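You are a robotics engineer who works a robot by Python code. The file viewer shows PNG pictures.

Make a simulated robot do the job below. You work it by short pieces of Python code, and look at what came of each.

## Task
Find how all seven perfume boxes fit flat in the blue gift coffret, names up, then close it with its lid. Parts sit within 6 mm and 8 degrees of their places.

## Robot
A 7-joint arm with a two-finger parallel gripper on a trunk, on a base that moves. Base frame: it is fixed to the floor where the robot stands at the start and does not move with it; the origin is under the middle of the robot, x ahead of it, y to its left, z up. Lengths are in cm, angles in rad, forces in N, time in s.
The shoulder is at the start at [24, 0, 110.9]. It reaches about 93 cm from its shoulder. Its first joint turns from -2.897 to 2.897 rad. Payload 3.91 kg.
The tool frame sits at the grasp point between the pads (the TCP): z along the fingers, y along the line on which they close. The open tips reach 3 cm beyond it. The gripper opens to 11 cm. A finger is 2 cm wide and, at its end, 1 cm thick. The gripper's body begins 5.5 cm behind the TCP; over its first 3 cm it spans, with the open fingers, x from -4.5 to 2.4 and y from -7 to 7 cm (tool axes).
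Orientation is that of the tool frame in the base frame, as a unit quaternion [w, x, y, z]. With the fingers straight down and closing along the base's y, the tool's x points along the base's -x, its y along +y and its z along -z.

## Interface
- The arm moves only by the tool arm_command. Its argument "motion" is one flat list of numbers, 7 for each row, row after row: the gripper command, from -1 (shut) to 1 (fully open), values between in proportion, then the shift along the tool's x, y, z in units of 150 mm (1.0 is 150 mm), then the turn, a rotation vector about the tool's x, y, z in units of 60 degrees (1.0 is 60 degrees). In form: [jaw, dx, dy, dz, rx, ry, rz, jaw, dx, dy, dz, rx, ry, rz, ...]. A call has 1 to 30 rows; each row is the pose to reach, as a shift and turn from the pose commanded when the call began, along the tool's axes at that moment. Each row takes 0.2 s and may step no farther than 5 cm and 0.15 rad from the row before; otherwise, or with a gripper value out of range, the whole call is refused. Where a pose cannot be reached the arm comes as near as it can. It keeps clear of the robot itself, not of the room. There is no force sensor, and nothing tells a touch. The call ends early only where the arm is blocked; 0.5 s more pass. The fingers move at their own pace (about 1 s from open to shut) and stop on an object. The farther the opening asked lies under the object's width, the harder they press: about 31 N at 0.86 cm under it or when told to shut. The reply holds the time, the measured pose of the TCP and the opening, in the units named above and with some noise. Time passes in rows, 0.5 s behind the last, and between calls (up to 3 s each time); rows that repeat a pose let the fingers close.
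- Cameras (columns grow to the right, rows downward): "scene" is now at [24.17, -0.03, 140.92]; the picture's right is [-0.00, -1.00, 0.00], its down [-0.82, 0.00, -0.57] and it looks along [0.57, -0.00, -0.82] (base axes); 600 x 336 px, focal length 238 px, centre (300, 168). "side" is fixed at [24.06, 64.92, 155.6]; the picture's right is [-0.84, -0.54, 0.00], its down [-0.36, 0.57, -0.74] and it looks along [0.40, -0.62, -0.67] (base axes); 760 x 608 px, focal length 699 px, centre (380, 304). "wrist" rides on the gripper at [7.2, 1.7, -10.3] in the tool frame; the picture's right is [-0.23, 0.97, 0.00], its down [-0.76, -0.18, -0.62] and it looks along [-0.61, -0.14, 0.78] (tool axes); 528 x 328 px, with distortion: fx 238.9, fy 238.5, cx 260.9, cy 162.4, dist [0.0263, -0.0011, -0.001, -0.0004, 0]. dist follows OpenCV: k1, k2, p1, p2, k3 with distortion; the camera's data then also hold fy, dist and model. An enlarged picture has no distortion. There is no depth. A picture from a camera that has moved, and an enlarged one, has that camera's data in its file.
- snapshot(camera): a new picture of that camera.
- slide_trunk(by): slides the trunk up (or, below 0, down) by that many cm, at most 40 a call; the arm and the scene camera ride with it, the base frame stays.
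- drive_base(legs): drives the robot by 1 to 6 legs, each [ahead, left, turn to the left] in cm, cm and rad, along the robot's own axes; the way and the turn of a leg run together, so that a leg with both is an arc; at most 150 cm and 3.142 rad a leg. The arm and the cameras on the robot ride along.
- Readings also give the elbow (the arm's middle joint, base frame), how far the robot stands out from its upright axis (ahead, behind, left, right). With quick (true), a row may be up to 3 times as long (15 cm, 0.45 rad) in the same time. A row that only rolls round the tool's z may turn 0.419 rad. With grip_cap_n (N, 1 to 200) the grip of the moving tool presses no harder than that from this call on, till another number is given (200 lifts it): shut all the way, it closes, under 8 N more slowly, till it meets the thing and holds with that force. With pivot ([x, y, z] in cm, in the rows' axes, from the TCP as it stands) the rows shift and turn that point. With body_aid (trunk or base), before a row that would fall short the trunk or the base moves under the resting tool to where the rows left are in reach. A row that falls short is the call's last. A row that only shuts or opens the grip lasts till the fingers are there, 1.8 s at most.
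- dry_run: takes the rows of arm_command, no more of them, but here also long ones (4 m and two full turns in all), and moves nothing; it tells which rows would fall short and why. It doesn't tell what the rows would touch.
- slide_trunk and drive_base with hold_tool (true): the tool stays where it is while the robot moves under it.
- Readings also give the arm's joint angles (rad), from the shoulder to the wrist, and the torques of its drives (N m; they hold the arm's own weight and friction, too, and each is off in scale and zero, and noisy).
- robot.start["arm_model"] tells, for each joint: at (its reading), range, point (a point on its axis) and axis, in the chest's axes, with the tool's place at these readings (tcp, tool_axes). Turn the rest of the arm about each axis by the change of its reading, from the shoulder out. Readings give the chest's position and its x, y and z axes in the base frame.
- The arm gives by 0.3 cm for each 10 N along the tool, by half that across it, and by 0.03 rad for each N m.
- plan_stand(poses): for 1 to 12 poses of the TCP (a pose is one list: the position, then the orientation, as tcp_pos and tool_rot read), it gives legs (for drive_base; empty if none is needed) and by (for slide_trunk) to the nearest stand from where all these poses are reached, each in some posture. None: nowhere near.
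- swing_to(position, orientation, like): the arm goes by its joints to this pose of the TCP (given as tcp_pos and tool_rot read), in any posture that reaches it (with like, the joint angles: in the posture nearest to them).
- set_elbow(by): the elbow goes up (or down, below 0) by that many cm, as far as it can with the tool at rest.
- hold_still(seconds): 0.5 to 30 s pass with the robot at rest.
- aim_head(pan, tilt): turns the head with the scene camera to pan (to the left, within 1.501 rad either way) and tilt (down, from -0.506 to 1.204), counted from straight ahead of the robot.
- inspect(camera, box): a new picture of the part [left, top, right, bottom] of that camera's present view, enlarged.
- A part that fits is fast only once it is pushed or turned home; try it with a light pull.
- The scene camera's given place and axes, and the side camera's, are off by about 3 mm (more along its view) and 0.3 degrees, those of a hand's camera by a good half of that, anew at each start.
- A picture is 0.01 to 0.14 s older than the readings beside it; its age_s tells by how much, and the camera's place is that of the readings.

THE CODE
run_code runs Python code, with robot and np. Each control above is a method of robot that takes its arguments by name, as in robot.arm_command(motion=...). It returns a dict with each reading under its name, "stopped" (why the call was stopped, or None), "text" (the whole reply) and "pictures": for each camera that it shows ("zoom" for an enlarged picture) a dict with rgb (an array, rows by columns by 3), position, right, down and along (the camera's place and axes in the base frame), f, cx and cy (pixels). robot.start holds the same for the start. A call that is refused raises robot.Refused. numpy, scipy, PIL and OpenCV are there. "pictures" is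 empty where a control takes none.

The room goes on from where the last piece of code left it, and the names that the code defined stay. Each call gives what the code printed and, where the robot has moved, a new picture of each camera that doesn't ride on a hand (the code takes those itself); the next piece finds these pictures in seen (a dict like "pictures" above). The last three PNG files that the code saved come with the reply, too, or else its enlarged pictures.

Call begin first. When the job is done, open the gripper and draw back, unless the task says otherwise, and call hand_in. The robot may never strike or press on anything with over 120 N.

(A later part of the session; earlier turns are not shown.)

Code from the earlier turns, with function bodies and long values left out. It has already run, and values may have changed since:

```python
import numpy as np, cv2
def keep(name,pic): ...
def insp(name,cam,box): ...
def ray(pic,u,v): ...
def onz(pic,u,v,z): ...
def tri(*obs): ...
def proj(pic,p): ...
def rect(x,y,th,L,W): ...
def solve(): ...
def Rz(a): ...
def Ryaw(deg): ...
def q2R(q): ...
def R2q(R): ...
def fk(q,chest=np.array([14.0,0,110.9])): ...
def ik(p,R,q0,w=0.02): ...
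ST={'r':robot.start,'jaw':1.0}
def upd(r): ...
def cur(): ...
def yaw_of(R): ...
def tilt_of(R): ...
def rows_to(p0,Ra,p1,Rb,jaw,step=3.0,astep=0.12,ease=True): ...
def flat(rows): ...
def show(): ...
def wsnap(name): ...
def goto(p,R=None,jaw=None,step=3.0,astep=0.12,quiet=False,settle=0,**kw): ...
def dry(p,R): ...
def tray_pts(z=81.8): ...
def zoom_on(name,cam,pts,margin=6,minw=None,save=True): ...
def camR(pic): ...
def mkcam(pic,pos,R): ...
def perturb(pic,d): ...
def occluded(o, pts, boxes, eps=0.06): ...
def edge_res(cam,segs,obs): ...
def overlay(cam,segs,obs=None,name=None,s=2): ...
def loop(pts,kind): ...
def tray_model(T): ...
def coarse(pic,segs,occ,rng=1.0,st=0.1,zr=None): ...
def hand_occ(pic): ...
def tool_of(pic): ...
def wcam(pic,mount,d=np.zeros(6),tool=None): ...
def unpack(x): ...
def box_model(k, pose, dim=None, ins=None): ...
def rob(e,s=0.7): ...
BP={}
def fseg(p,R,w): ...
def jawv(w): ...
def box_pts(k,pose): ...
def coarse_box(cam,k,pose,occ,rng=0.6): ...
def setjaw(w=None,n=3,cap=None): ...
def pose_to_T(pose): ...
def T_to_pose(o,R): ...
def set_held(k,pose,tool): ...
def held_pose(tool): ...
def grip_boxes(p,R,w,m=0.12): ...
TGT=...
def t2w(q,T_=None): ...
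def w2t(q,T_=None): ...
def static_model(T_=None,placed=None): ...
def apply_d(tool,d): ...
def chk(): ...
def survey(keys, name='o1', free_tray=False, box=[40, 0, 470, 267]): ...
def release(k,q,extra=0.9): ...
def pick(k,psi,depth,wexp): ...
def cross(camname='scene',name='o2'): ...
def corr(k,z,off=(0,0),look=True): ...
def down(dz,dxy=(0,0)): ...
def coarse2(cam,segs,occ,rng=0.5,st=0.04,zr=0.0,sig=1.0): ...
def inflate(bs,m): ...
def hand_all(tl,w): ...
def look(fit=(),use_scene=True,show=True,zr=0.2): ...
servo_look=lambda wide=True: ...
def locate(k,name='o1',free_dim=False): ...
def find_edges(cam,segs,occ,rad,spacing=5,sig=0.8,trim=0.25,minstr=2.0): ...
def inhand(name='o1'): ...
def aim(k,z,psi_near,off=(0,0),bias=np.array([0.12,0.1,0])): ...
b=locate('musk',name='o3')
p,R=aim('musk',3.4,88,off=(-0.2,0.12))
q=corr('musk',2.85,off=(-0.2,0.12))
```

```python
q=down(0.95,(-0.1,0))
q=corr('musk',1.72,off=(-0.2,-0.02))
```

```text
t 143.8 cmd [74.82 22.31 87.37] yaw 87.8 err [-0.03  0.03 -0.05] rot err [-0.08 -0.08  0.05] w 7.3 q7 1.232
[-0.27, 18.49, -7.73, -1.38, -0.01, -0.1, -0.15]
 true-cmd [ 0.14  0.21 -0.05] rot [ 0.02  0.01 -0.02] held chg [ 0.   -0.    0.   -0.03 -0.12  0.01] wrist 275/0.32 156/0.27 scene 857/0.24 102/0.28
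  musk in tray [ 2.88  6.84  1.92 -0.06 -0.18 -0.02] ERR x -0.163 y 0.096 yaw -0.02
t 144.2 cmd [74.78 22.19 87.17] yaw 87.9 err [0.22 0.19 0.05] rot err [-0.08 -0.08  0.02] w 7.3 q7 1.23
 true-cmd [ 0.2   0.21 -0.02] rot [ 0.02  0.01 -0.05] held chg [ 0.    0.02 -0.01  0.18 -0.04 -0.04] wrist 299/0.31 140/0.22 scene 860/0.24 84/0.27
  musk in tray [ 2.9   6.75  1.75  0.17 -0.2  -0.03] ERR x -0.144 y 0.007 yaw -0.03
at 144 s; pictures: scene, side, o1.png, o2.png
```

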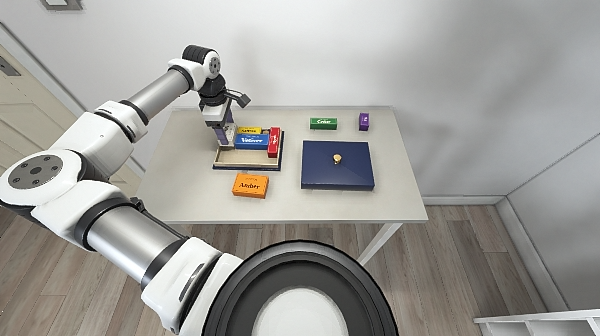

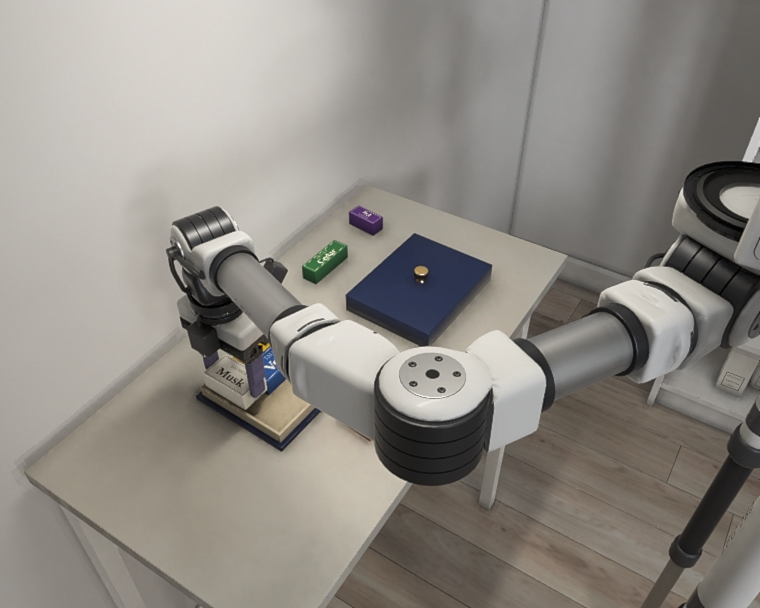

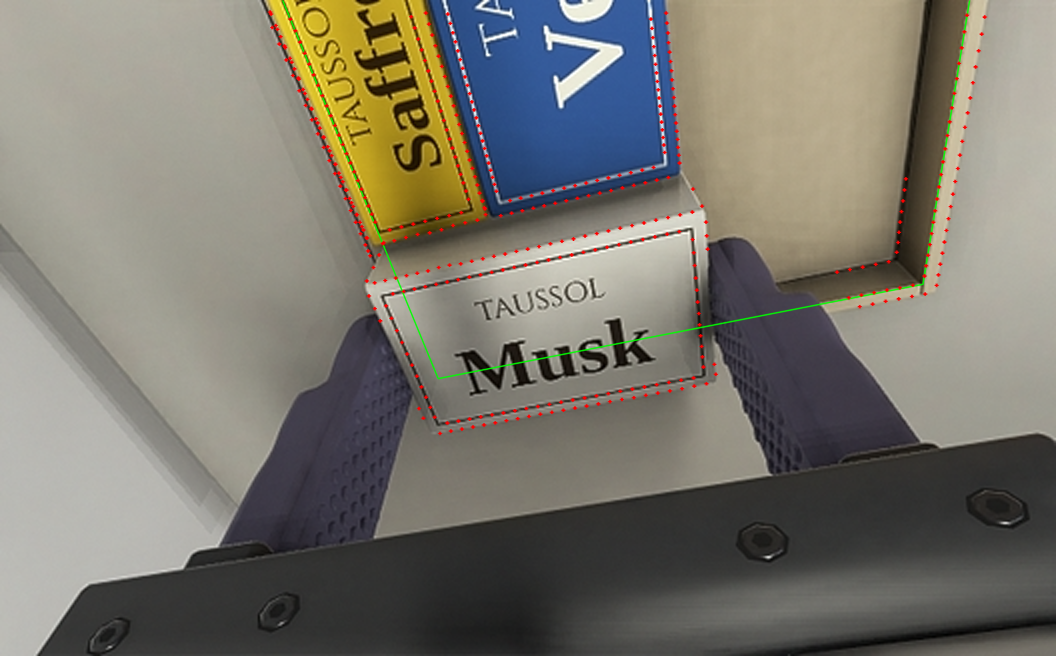

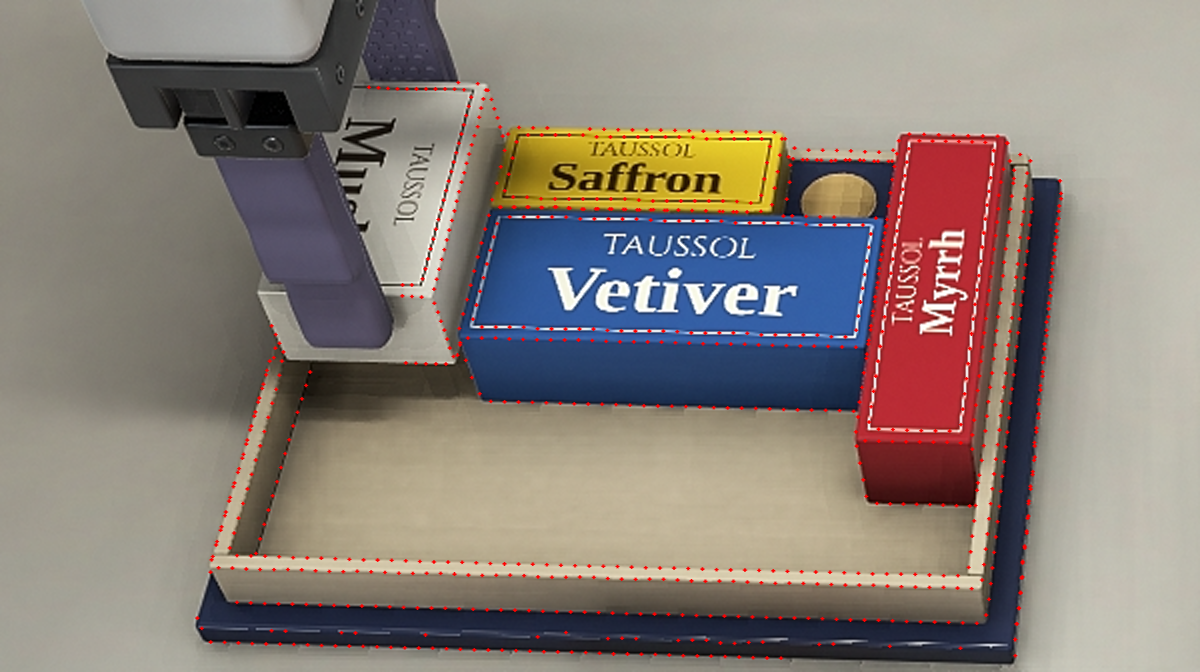

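```python
q=down(0.6,(-0.02,-0.02))
if abs(q[2]-1.15)<0.15 and abs(q[4])<1 and abs(q[3])<1:
    q=corr('musk',0.35,off=(-0.05,0))
    q=corr('musk',0.07,off=(0.01,0))
```

```text
t 145.5 cmd [74.76 22.17 86.57] yaw 87.9 err [-0.02  0.11 -0.08] rot err [-0.08 -0.08  0.02] w 7.3 q7 1.229
[-0.73, 18.63, -8.05, -0.84, -0.05, -0.14, -0.2]
 true-cmd [ 0.11  0.2  -0.05] rot [ 0.02  0.03 -0.01] held chg [ 0.    0.   -0.    0.04  0.   -0.05] wrist 284/0.24 135/0.24 scene 856/0.24 79/0.23
  musk in tray [ 2.8   6.7   1.11  0.14 -0.29 -0.08] ERR x -0.239 y -0.036 yaw -0.08
t 146.4 cmd [74.95 22.2  85.81] yaw 88.0 err [0.04 0.08 0.16] rot err [-0.08 -0.08 -0.06] w 7.3 q7 1.229
 true-cmd [ 0.09  0.17 -0.04] rot [ 0.02  0.02 -0.08] held chg [-0.    0.01 -0.01  0.04 -0.01  0.  ] wrist 294/0.28 135/0.23 scene 855/0.24 77/0.24
  musk in tray [ 2.96  6.73  0.35  0.22 -0.28 -0.11] ERR x -0.078 y -0.014 yaw -0.11
t 147.0 cmd [75.04 22.21 85.54] yaw 88.1 err [ 0.11 -0.03  0.06] rot err [-0.08 -0.08 -0.16] w 7.3 q7 1.23
 true-cmd [ 0.13  0.15 -0.06] rot [ 0.02  0.02 -0.12] held chg [ 0.    0.   -0.   -0.11  0.02  0.03] wrist 293/0.26 135/0.18 scene 854/0.24 73/0.14
  musk in tray [ 3.09  6.73  0.05  0.14 -0.2  -0.08] ERR x 0.052 y -0.012 yaw -0.08
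at 147 s; pictures: scene, side, o1.png, o2.png
```

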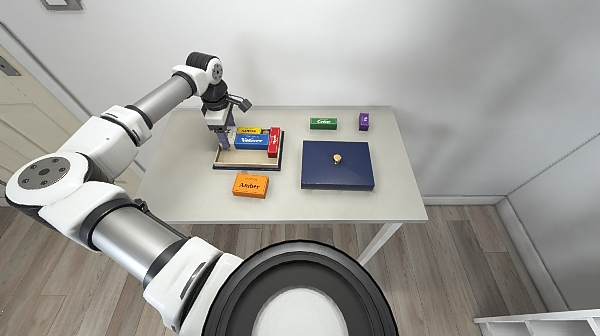

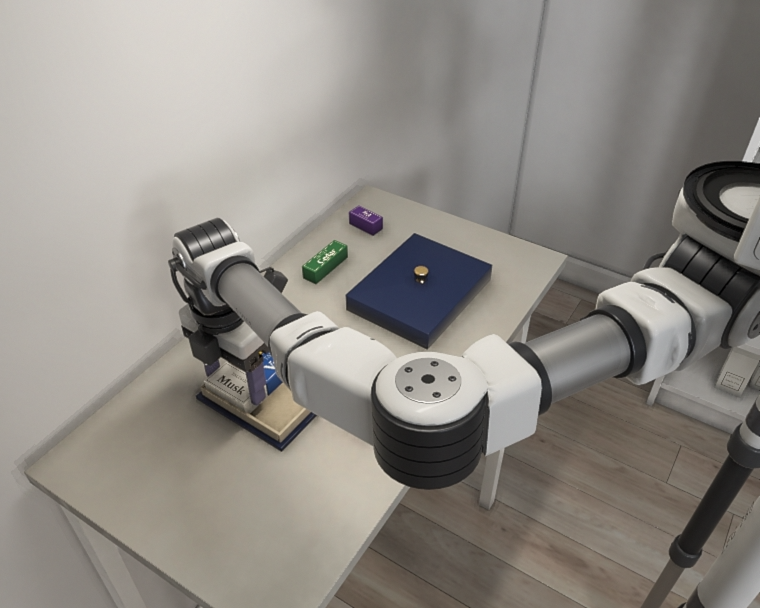

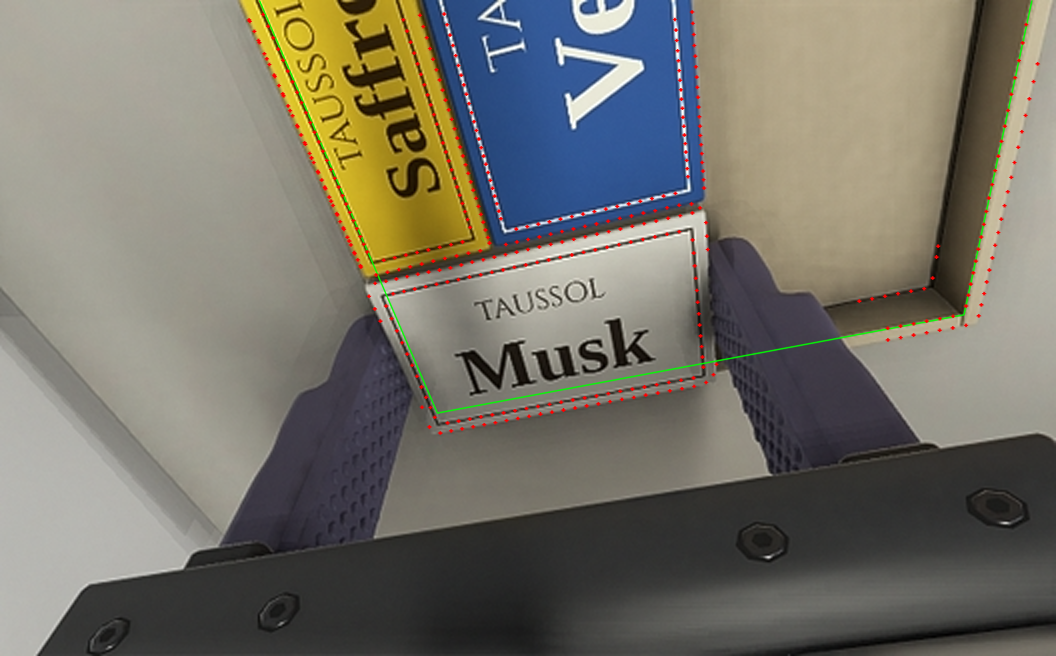

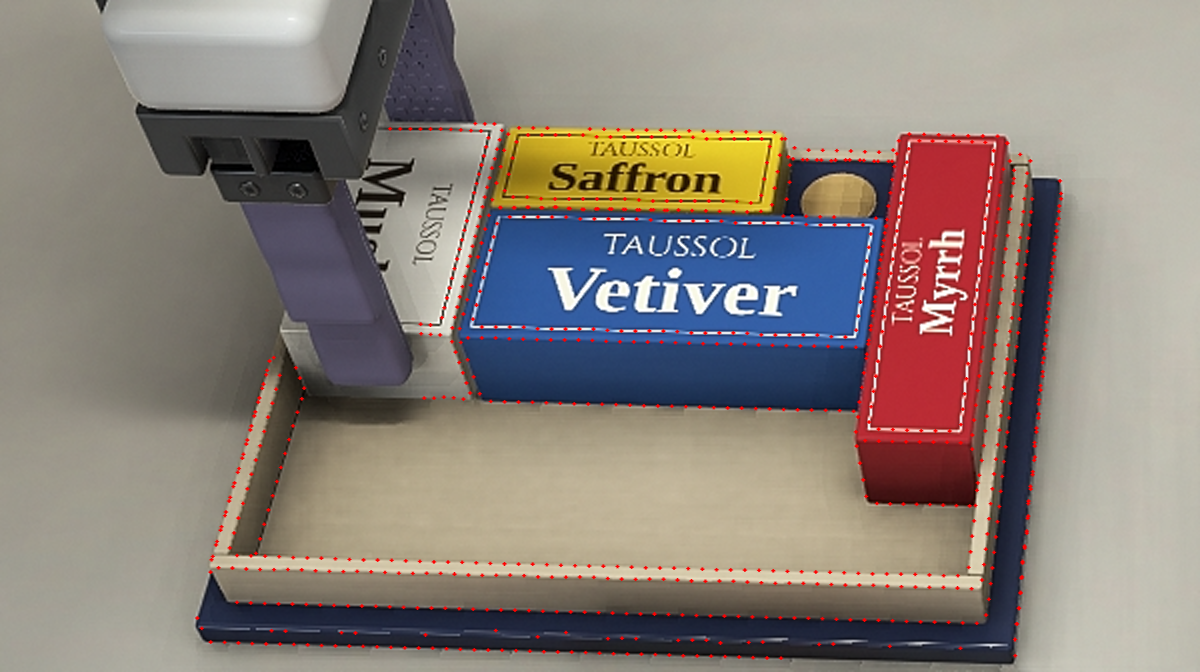

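```python
release('musk',q)
goto((72,16,91),88,jaw=1,settle=1)
look(fit=['vet','saf','musk'],show=True)
b=BP['amb']
dry((b[0],b[1],91),b[5]+90)
goto((b[0],b[1],91),b[5]+90,jaw=jawv(10.6))
goto((b[0],b[1],86.8),step=1.2,settle=1)
b=locate('amb',name='o3')
```

```text
width 8.3
t 149.3 cmd [75.04 22.21 88.04] yaw 88.1 err [-0.03  0.05 -0.02] rot err [-0.08 -0.08 -0.16] w 8.3 q7 1.232
t 150.7 cmd [72. 16. 91.] yaw 88.0 err [-0.04  0.01  0.08] rot err [-0.   -0.16 -0.11] w 11.0 q7 1.042
 true-cmd [0.06 0.05 0.08] rot [ 0.01  0.02 -0.1 ] held chg [ 0.  0.  0. -0. -0.  0.] wrist 658/0.25 - scene 865/0.22 -
   vet [ 1.55 -0.86  0.03  0.    0.   89.72] target (1.5, -0.77, 90)
   saf [ 5.27  0.68  0.02  0.    0.   90.38] target (5.29, 0.72, 90)
   musk [ 3.06  6.74  0.01  0.    0.   -0.03] target (3.04, 6.74, 0)
every row is in reach
t 154.1 cmd [57.87 13.76 91.  ] yaw 173.0 err [0.14 0.19 0.  ] rot err [0.35 0.09 0.04] w 10.6 q7 -0.606
t 155.5 cmd [57.87 13.76 86.8 ] yaw 173.0 err [ 0.03  0.1  -0.13] rot err [ 0.24  0.21 -0.08] w 10.6 q7 -0.625
amb fit [57.87 13.8  80.05 82.92  8.9   5.9   2.6   0.32] was [57.87 13.76 80.    0.    0.   82.97] 362 0.41
in command frame [57.86 13.73 80.14  0.    0.   82.92]
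at 156 s; pictures: scene, side, o1.png, o2.png, o3.png
```

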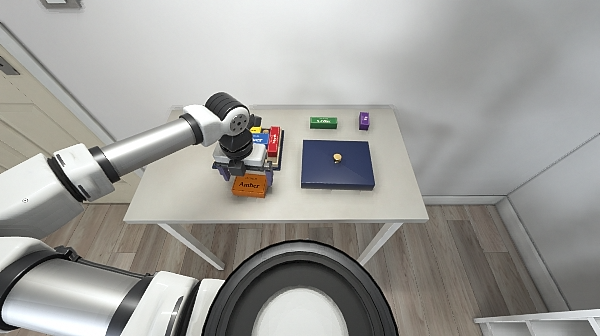

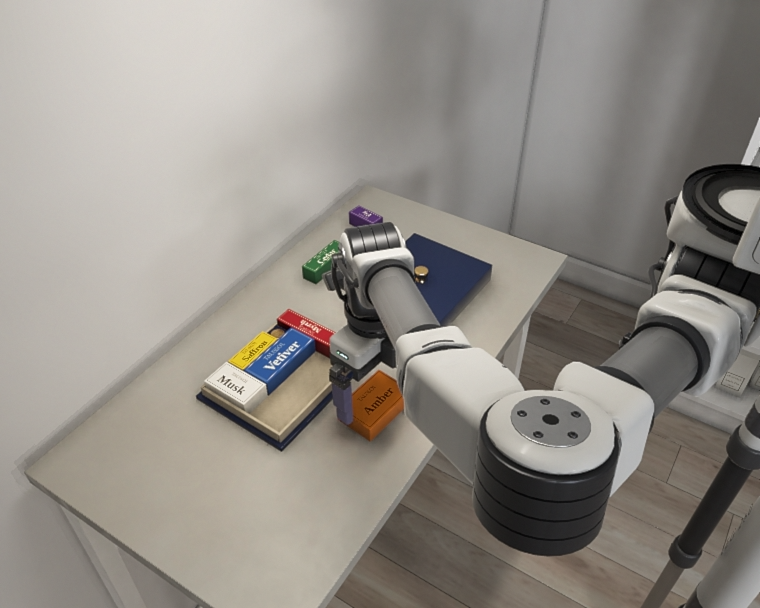

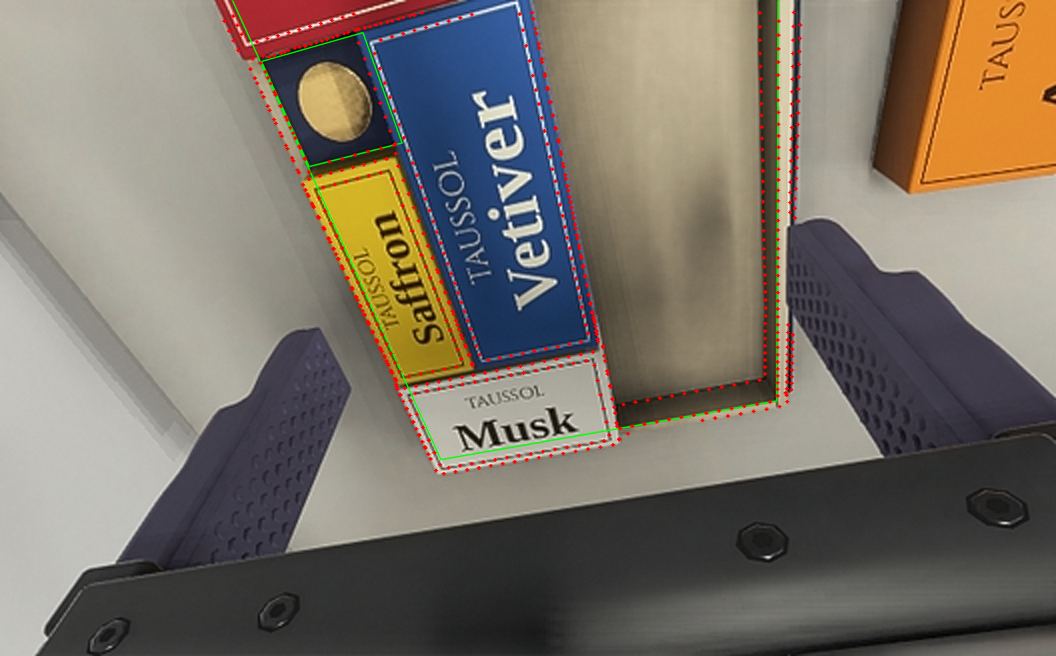

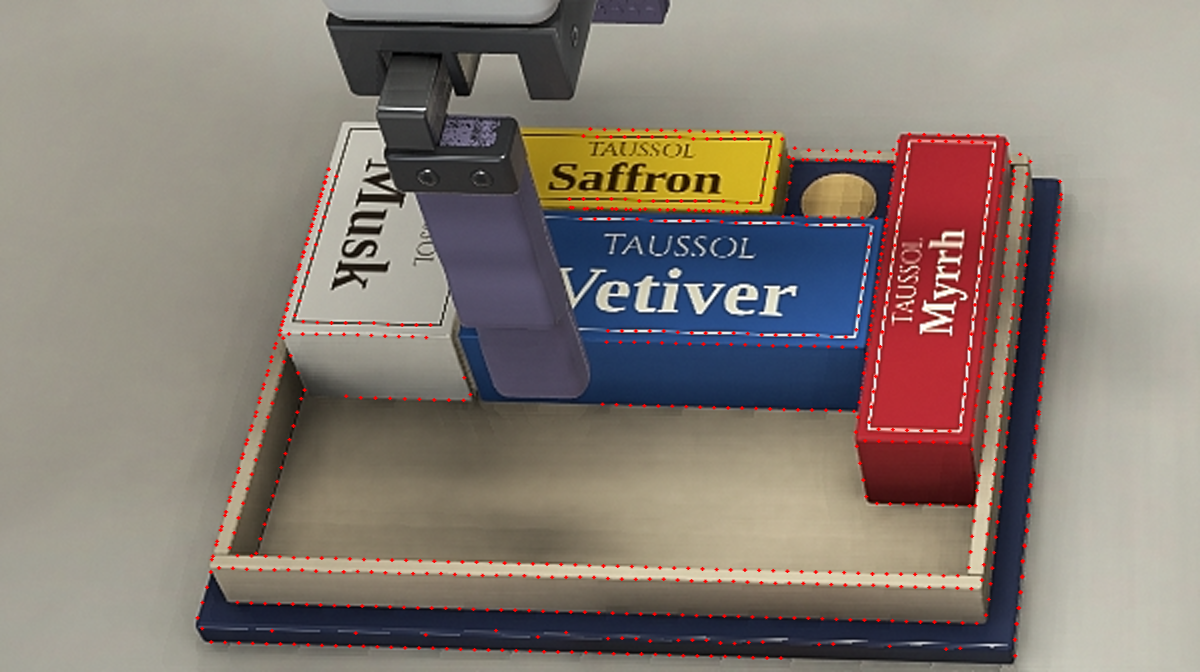

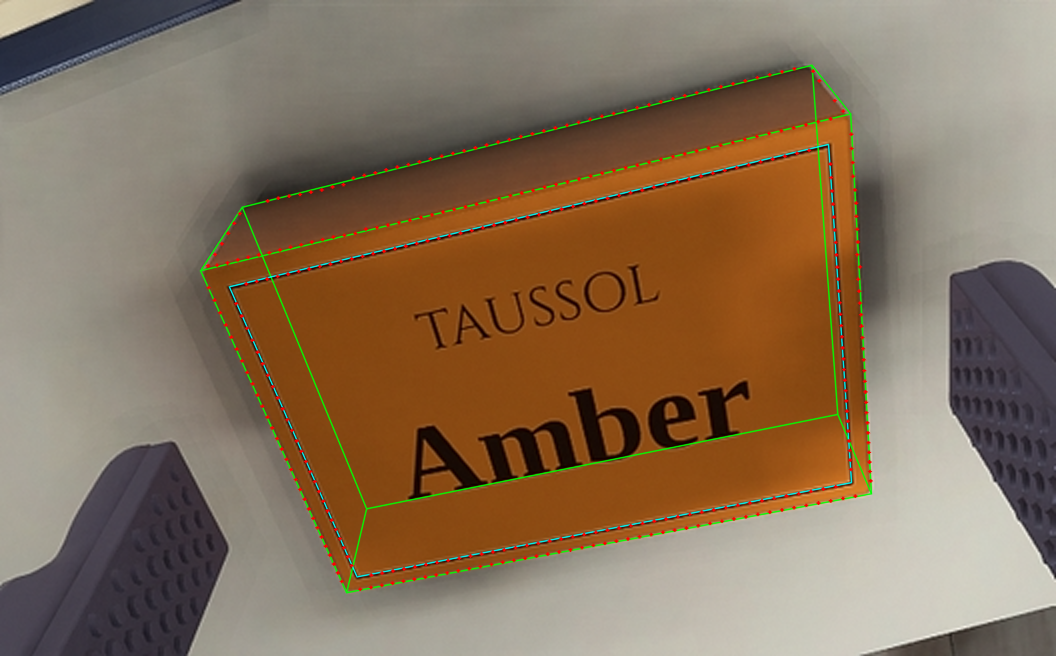

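```python
print(ST['r']['elbow'],ST['r']['chest position'])
pick('amb',b[5]+90,0.85,8.8)
TGT['amb']=(-3.74,4.55,90)
p,R=aim('amb',3.4,178,off=(-0.12,-0.2),bias=np.array([0.1,0.17,0])); print(p,yaw_of(R))
goto(p,R,step=1.2,astep=0.08,settle=1); chk()
q=look()
q=corr('amb',2.85,off=(-0.12,-0.2))
```

```text
[29.89, 35.21, 114.29] [14.1, 0.05, 108.45]
t 156.9 cmd [57.86 13.73 84.75] yaw 172.9 err [ 0.06  0.12 -0.09] rot err [ 0.35  0.09 -0.03] w 10.6 q7 -0.635
width 8.83
t 159.1 cmd [57.86 13.73 85.25] yaw 172.9 err [ 0.08  0.05 -0.06] rot err [ 0.35  0.09 -0.03] w 8.83 q7 -0.632
in hand amb change [ 0.12 -0.04 -0.02 -0.45 -0.36  0.21] t [0.13 0.02 4.64] 365 0.36
t 161.2 cmd [57.86 13.73 88.95] yaw 172.9 err [ 0.14  0.05 -0.02] rot err [ 0.24  0.1  -0.03] w 8.83 q7 -0.616
in hand amb change [-0.   -0.    0.   -0.03 -0.09  0.01] t [0.13 0.03 4.64] 361 0.36
[67.9  20.14 88.78] 177.54481658767526
t 163.9 cmd [67.9  20.14 88.78] yaw 177.5 err [ 0.11 -0.09  0.13] rot err [ 0.46 -0.01  0.16] w 8.83 q7 -0.459
 true-cmd [ 0.02 -0.02  0.05] rot [-0.01  0.01 -0.08] held chg [-0.03  0.   -0.03  0.34  0.23 -0.13] wrist 314/0.27 216/0.25 scene 668/0.23 162/0.43
  amb in tray [-3.96  4.19  3.42  0.31 -0.2  89.86] ERR x -0.224 y -0.357 yaw -0.14
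t 164.7 cmd [68.01 20.29 88.21] yaw 177.7 err [-0.09 -0.05 -0.01] rot err [ 0.46 -0.01  0.02] w 8.83 q7 -0.456
 true-cmd [-0.07  0.1  -0.07] rot [-0.01  0.01 -0.01] held chg [-0.01  0.   -0.01  0.06  0.1  -0.01] wrist 315/0.29 216/0.29 scene 670/0.23 159/0.40
  amb in tray [-3.97  4.47  2.72  0.37 -0.05 89.87] ERR x -0.226 y -0.085 yaw -0.13
at 165 s; pictures: scene, side, o1.png, o2.png
```

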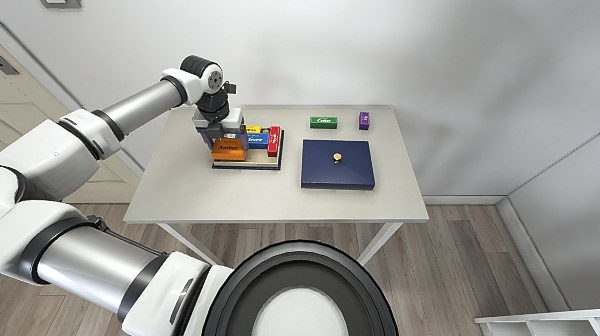

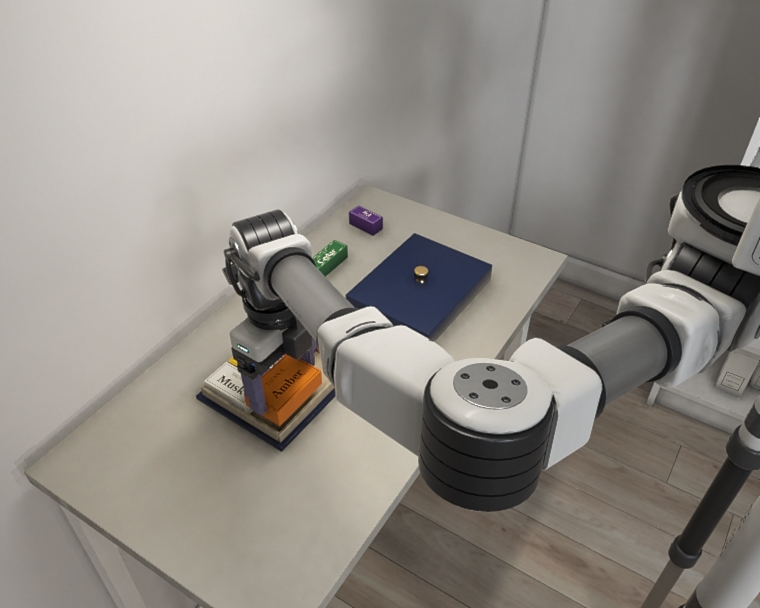

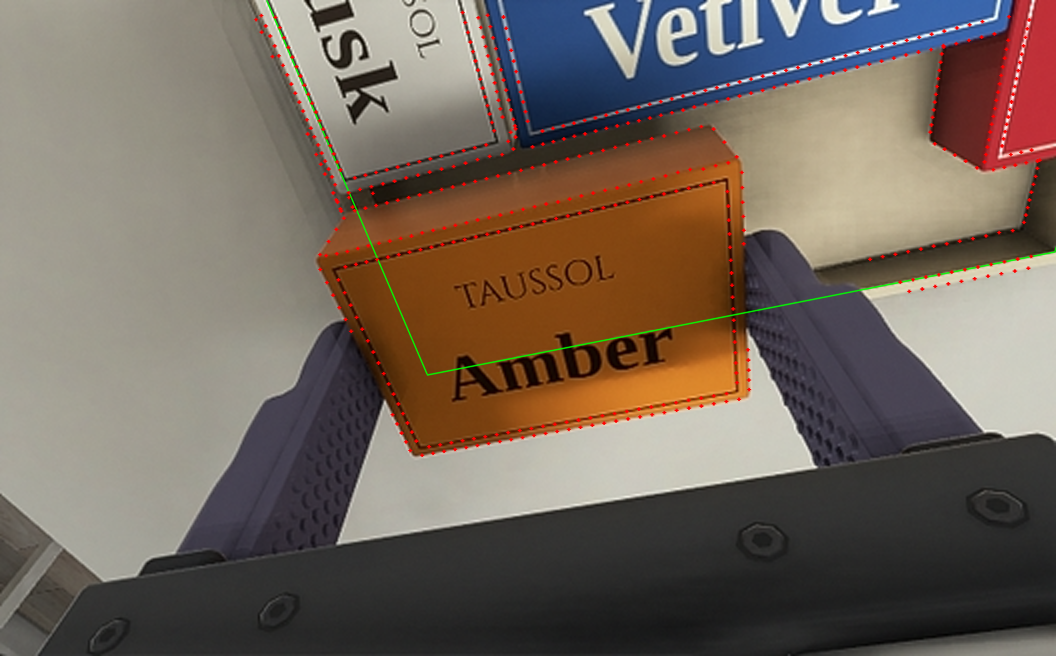

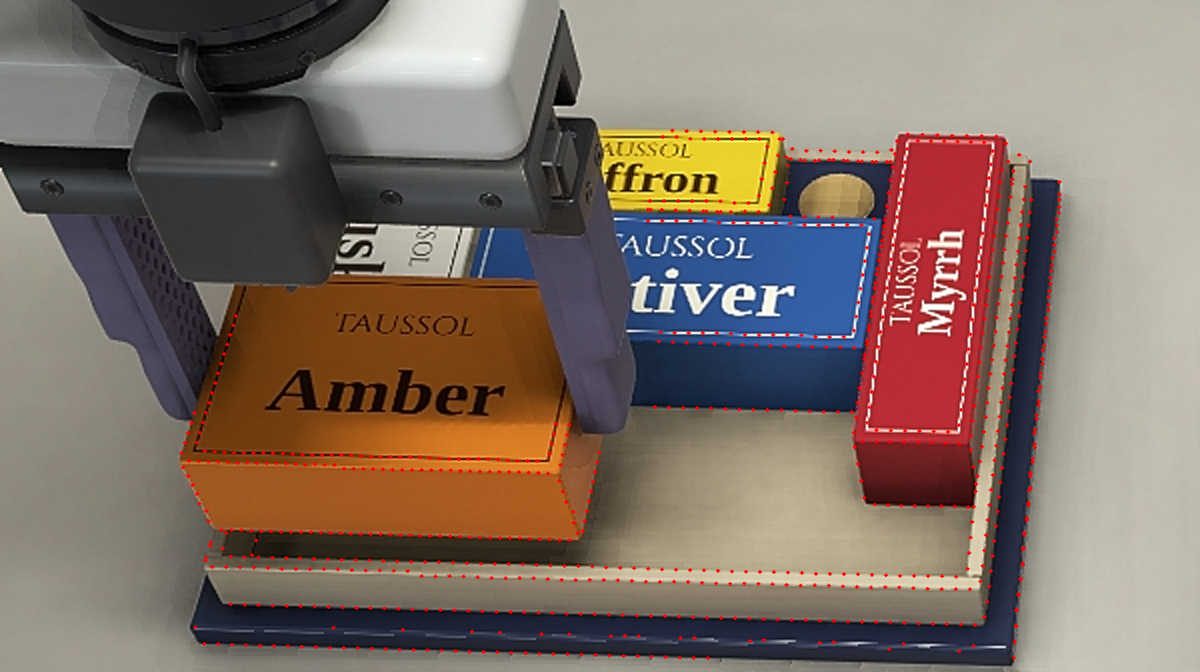

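```python
q=down(0.8,(0.08,-0.08))
q=corr('amb',1.72,off=(0.02,-0.2))
```

```text
t 166.0 cmd [68.09 20.21 87.41] yaw 177.7 err [-0.04 -0.    0.11] rot err [ 0.46 -0.01  0.02] w 8.83 q7 -0.456
[-0.75, 16.78, -8.38, -1.84, -0.09, -0.01, -0.19]
 true-cmd [0.   0.17 0.  ] rot [ 0.    0.02 -0.1 ] held chg [-0.01  0.    0.    0.04  0.18 -0.02] wrist 302/0.31 200/0.33 scene 662/0.23 158/0.40
  amb in tray [-3.81  4.46  2.    0.31 -0.03 89.85] ERR x -0.069 y -0.092 yaw -0.15
t 166.8 cmd [68.17 20.1  87.14] yaw 177.8 err [ 0.04 -0.17  0.09] rot err [ 0.46 -0.01 -0.13] w 8.83 q7 -0.463
 true-cmd [ 0.05  0.02 -0.03] rot [ 0.02  0.01 -0.07] held chg [-0.02 -0.   -0.02 -0.04  0.17  0.03] wrist 347/0.29 183/0.29 scene 657/0.23 157/0.34
  amb in tray [-3.69  4.2   1.67  0.32  0.22 89.83] ERR x 0.047 y -0.346 yaw -0.17
at 167 s; pictures: scene, side, o1.png, o2.png
```

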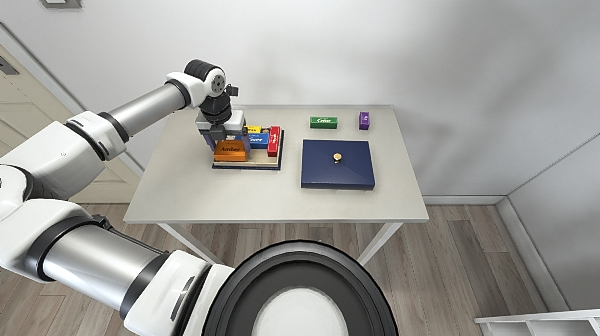

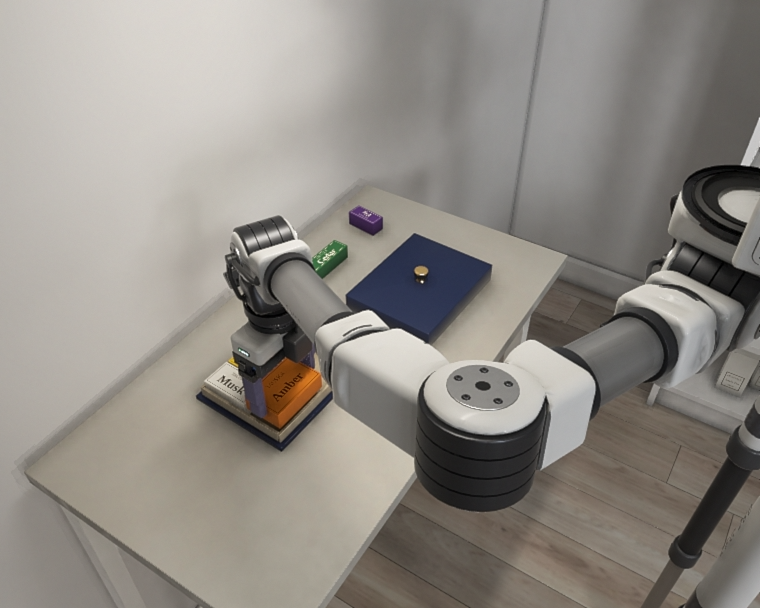

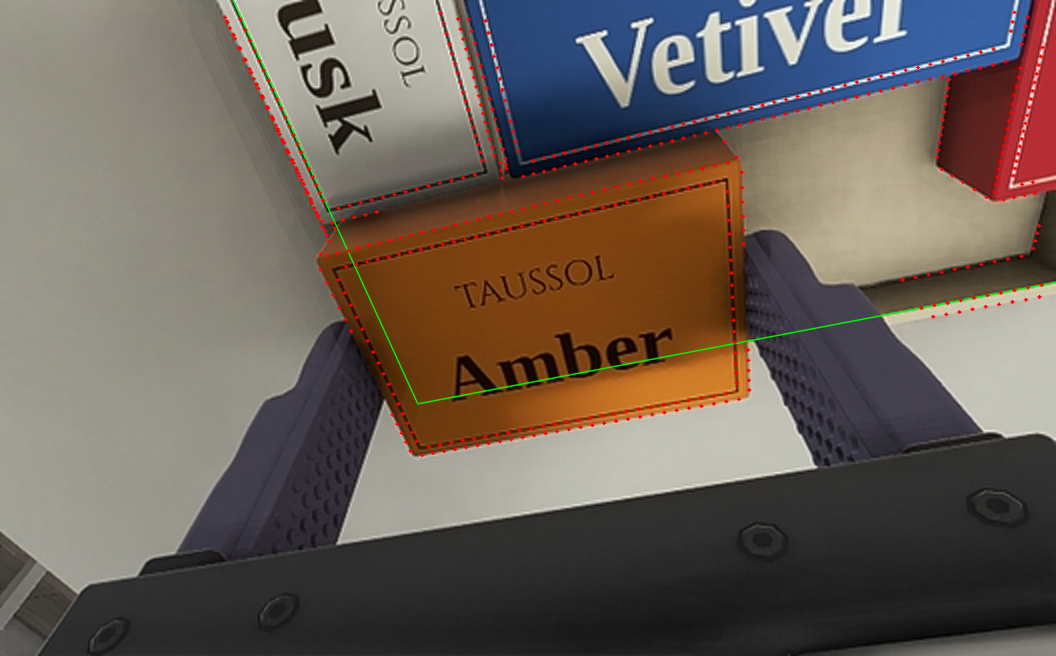

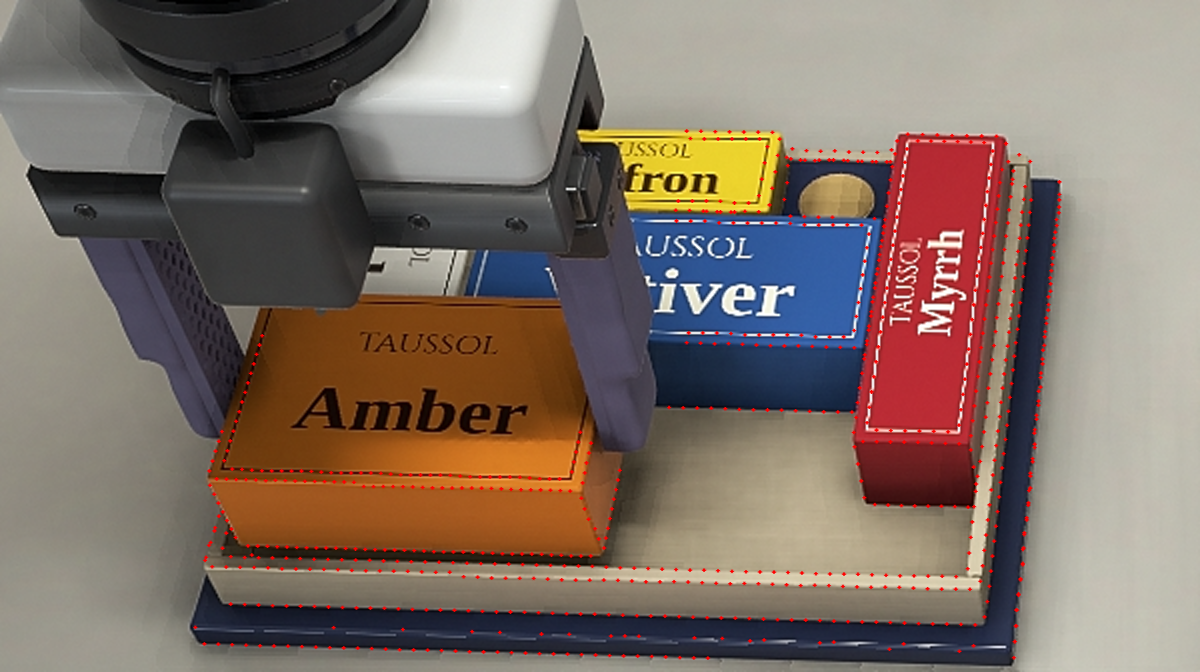

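```python
q=down(0.55,(-0.02,0.03))
if abs(q[2]-1.12)<0.15 and abs(q[4])<1 and abs(q[3])<1:
    q=corr('amb',0.35,off=(0,-0.1))
    q=corr('amb',0.08,off=(0,-0.0))
```

```text
t 167.5 cmd [68.15 20.13 86.59] yaw 177.8 err [ 0.03 -0.03  0.  ] rot err [ 0.46 -0.01 -0.13] w 8.83 q7 -0.461
[-0.74, 16.85, -8.29, -1.96, 0.01, -0.14, -0.17]
 true-cmd [0.07 0.08 0.01] rot [ 0.02  0.   -0.12] held chg [ 0.02 -0.    0.01 -0.15 -0.29  0.06] wrist 335/0.29 182/0.24 scene 653/0.23 157/0.24
  amb in tray [-3.67  4.3   1.17  0.23 -0.08 89.91] ERR x 0.068 y -0.254 yaw -0.09
t 168.9 cmd [68.09 20.29 85.77] yaw 177.9 err [-0.07  0.05  0.07] rot err [ 0.23 -0.   -0.23] w 8.83 q7 -0.461
 true-cmd [-0.01  0.1  -0.02] rot [ 0.01  0.   -0.15] held chg [ 0.    0.    0.    0.12 -0.11 -0.09] wrist 325/0.28 181/0.21 scene 649/0.23 112/0.26
  amb in tray [-3.83  4.46  0.32  0.15 -0.17 90.06] ERR x -0.089 y -0.095 yaw 0.06
t 169.5 cmd [68.19 20.38 85.52] yaw 177.9 err [ 0.05  0.09 -0.02] rot err [ 0.23 -0.   -0.16] w 8.83 q7 -0.457
 true-cmd [0.06 0.12 0.02] rot [ 0.03  0.   -0.07] held chg [ 0.   -0.    0.    0.04 -0.11  0.02] wrist 328/0.31 179/0.16 scene 652/0.22 112/0.29
  amb in tray [-3.67  4.57  0.12  0.15 -0.26 90.14] ERR x 0.070 y 0.020 yaw 0.14
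at 169 s; pictures: scene, side, o1.png, o2.png
```

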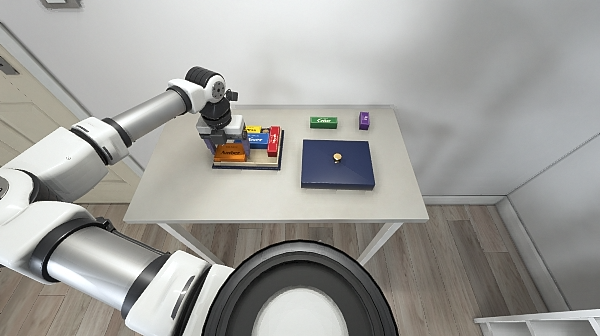

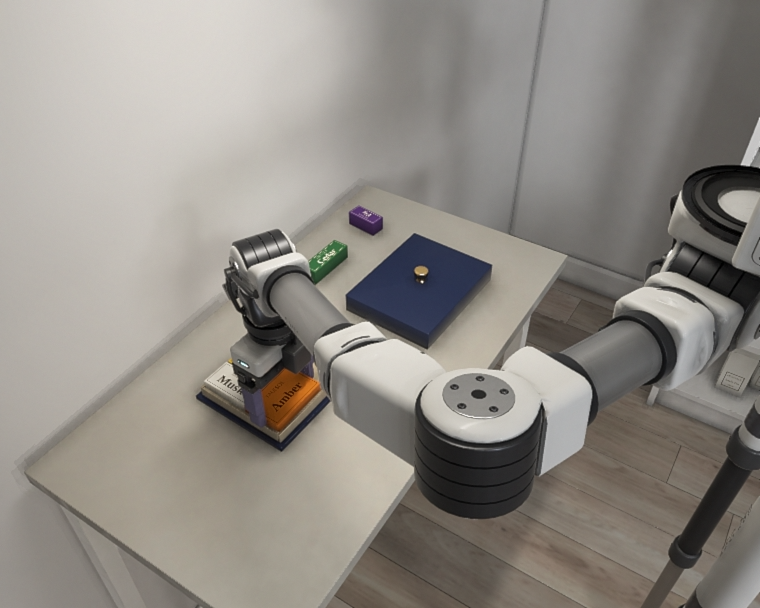

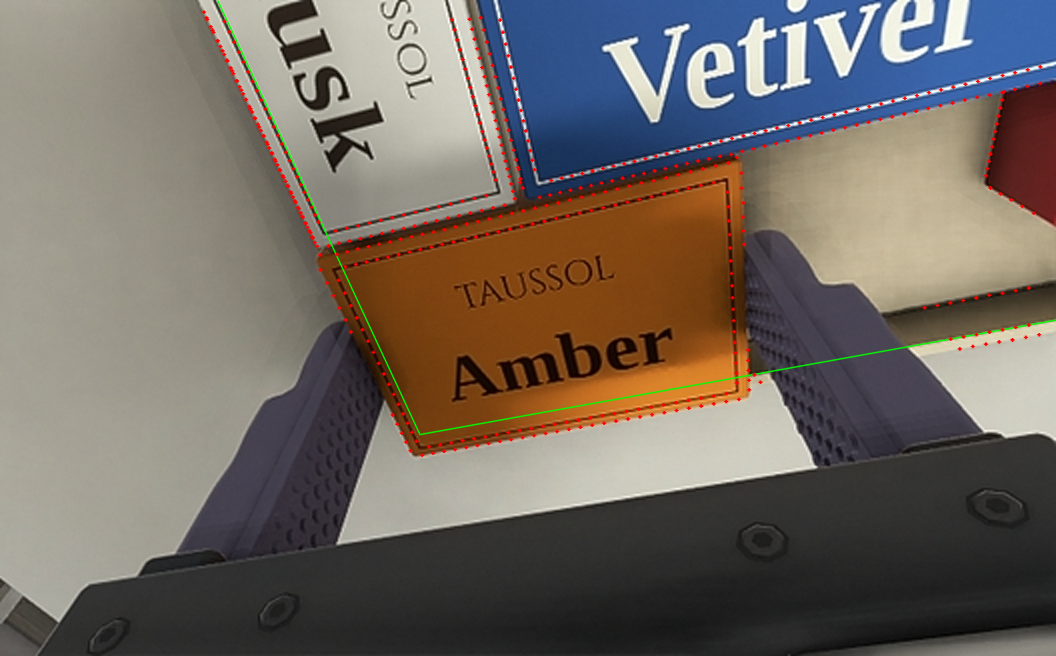

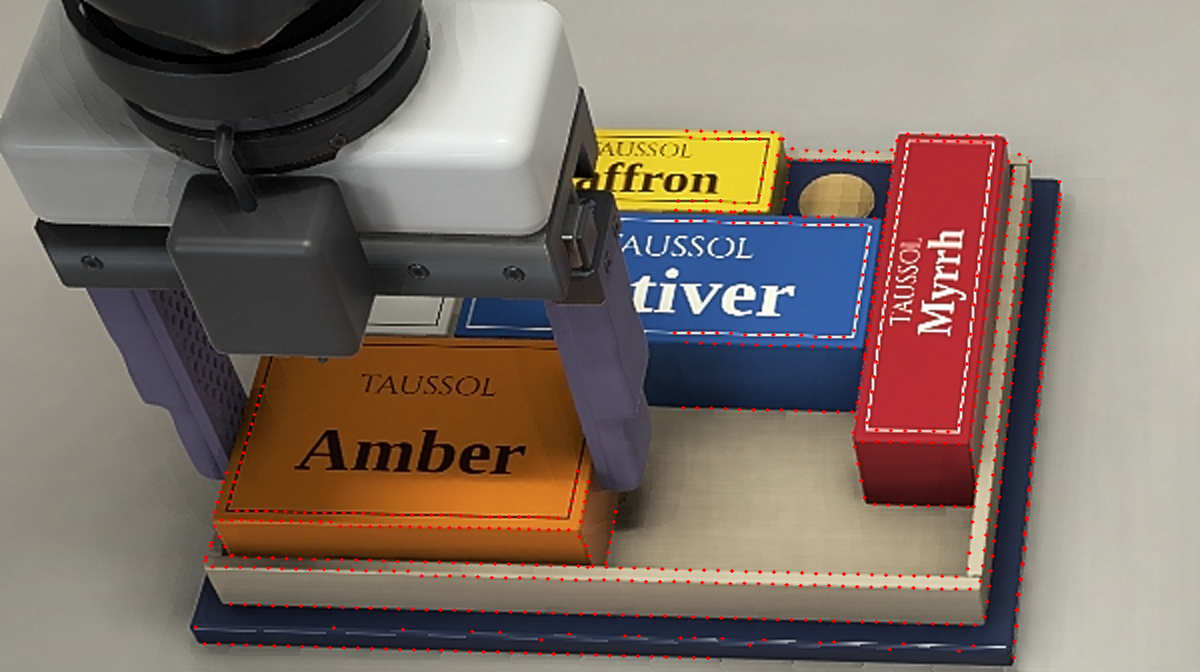

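```python
q=down(0.06,(-0.03,0))
release('amb',q)
goto((70,12,91),88,jaw=1,settle=1)
look(fit=['myr','vet','amb'],show=True)
b=BP['ced']
dry((b[0],b[1],87),b[5])
goto((b[0]-4,b[1],91),b[5],jaw=jawv(4.5))
goto((b[0],b[1],87.0),step=1.2,settle=1)
b=locate('ced',name='o3')
```

```text
t 169.9 cmd [68.16 20.38 85.46] yaw 177.9 err [-0.02 -0.03  0.11] rot err [ 0.23 -0.   -0.16] w 8.83 q7 -0.459
[-0.62, 16.87, -8.16, -1.45, -0.01, -0.15, -0.14]
 true-cmd [-0.01  0.1   0.06] rot [ 0.    0.   -0.07] held chg [-0.    0.   -0.   -0.02 -0.03  0.  ] wrist 327/0.28 179/0.18 scene 650/0.23 110/0.28
  amb in tray [-3.77  4.55  0.1   0.22 -0.28 90.08] ERR x -0.028 y 0.003 yaw 0.08
width 9.83
t 172.4 cmd [68.16 20.38 87.96] yaw 177.9 err [ 0.   -0.03 -0.02] rot err [ 0.23 -0.   -0.16] w 9.83 q7 -0.452
t 175.9 cmd [70. 12. 91.] yaw 88.0 err [0.01 0.12 0.01] rot err [ 0.32 -0.17 -0.11] w 11.01 q7 0.918
 true-cmd [ 0.04  0.15 -0.1 ] rot [-0.02  0.02 -0.01] held chg [-0. -0. -0.  0. -0. -0.] wrist 718/0.15 - scene 881/0.24 -
   myr [ 1.57 -7.52  0.04  0.    0.    0.01] target (1.53, -7.52, 0)
   vet [ 1.54 -0.85  0.04  0.    0.   89.86] target (1.5, -0.77, 90)
   amb [-3.8   4.56  0.03  0.    0.   90.26] target (-3.74, 4.55, 90)
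every row is in reach
t 178.3 cmd [77.8  -7.77 91.  ] yaw 87.8 err [ 0.05  0.01 -0.08] rot err [ 0.32 -0.01  0.47] w 4.55 q7 0.653
t 180.0 cmd [81.8  -7.77 87.  ] yaw 87.8 err [ 0.13  0.03 -0.04] rot err [ 0.08  0.08 -0.18] w 4.55 q7 0.754
ced fit [81.73 -7.81 80.01 87.84  8.9   2.9   2.6   0.32] was [81.8  -7.77 80.    0.    0.   87.75] 267 0.23
in command frame [81.7  -7.88 80.06  0.    0.   87.84]
at 180 s; pictures: scene, side, o1.png, o2.png, o3.png
```

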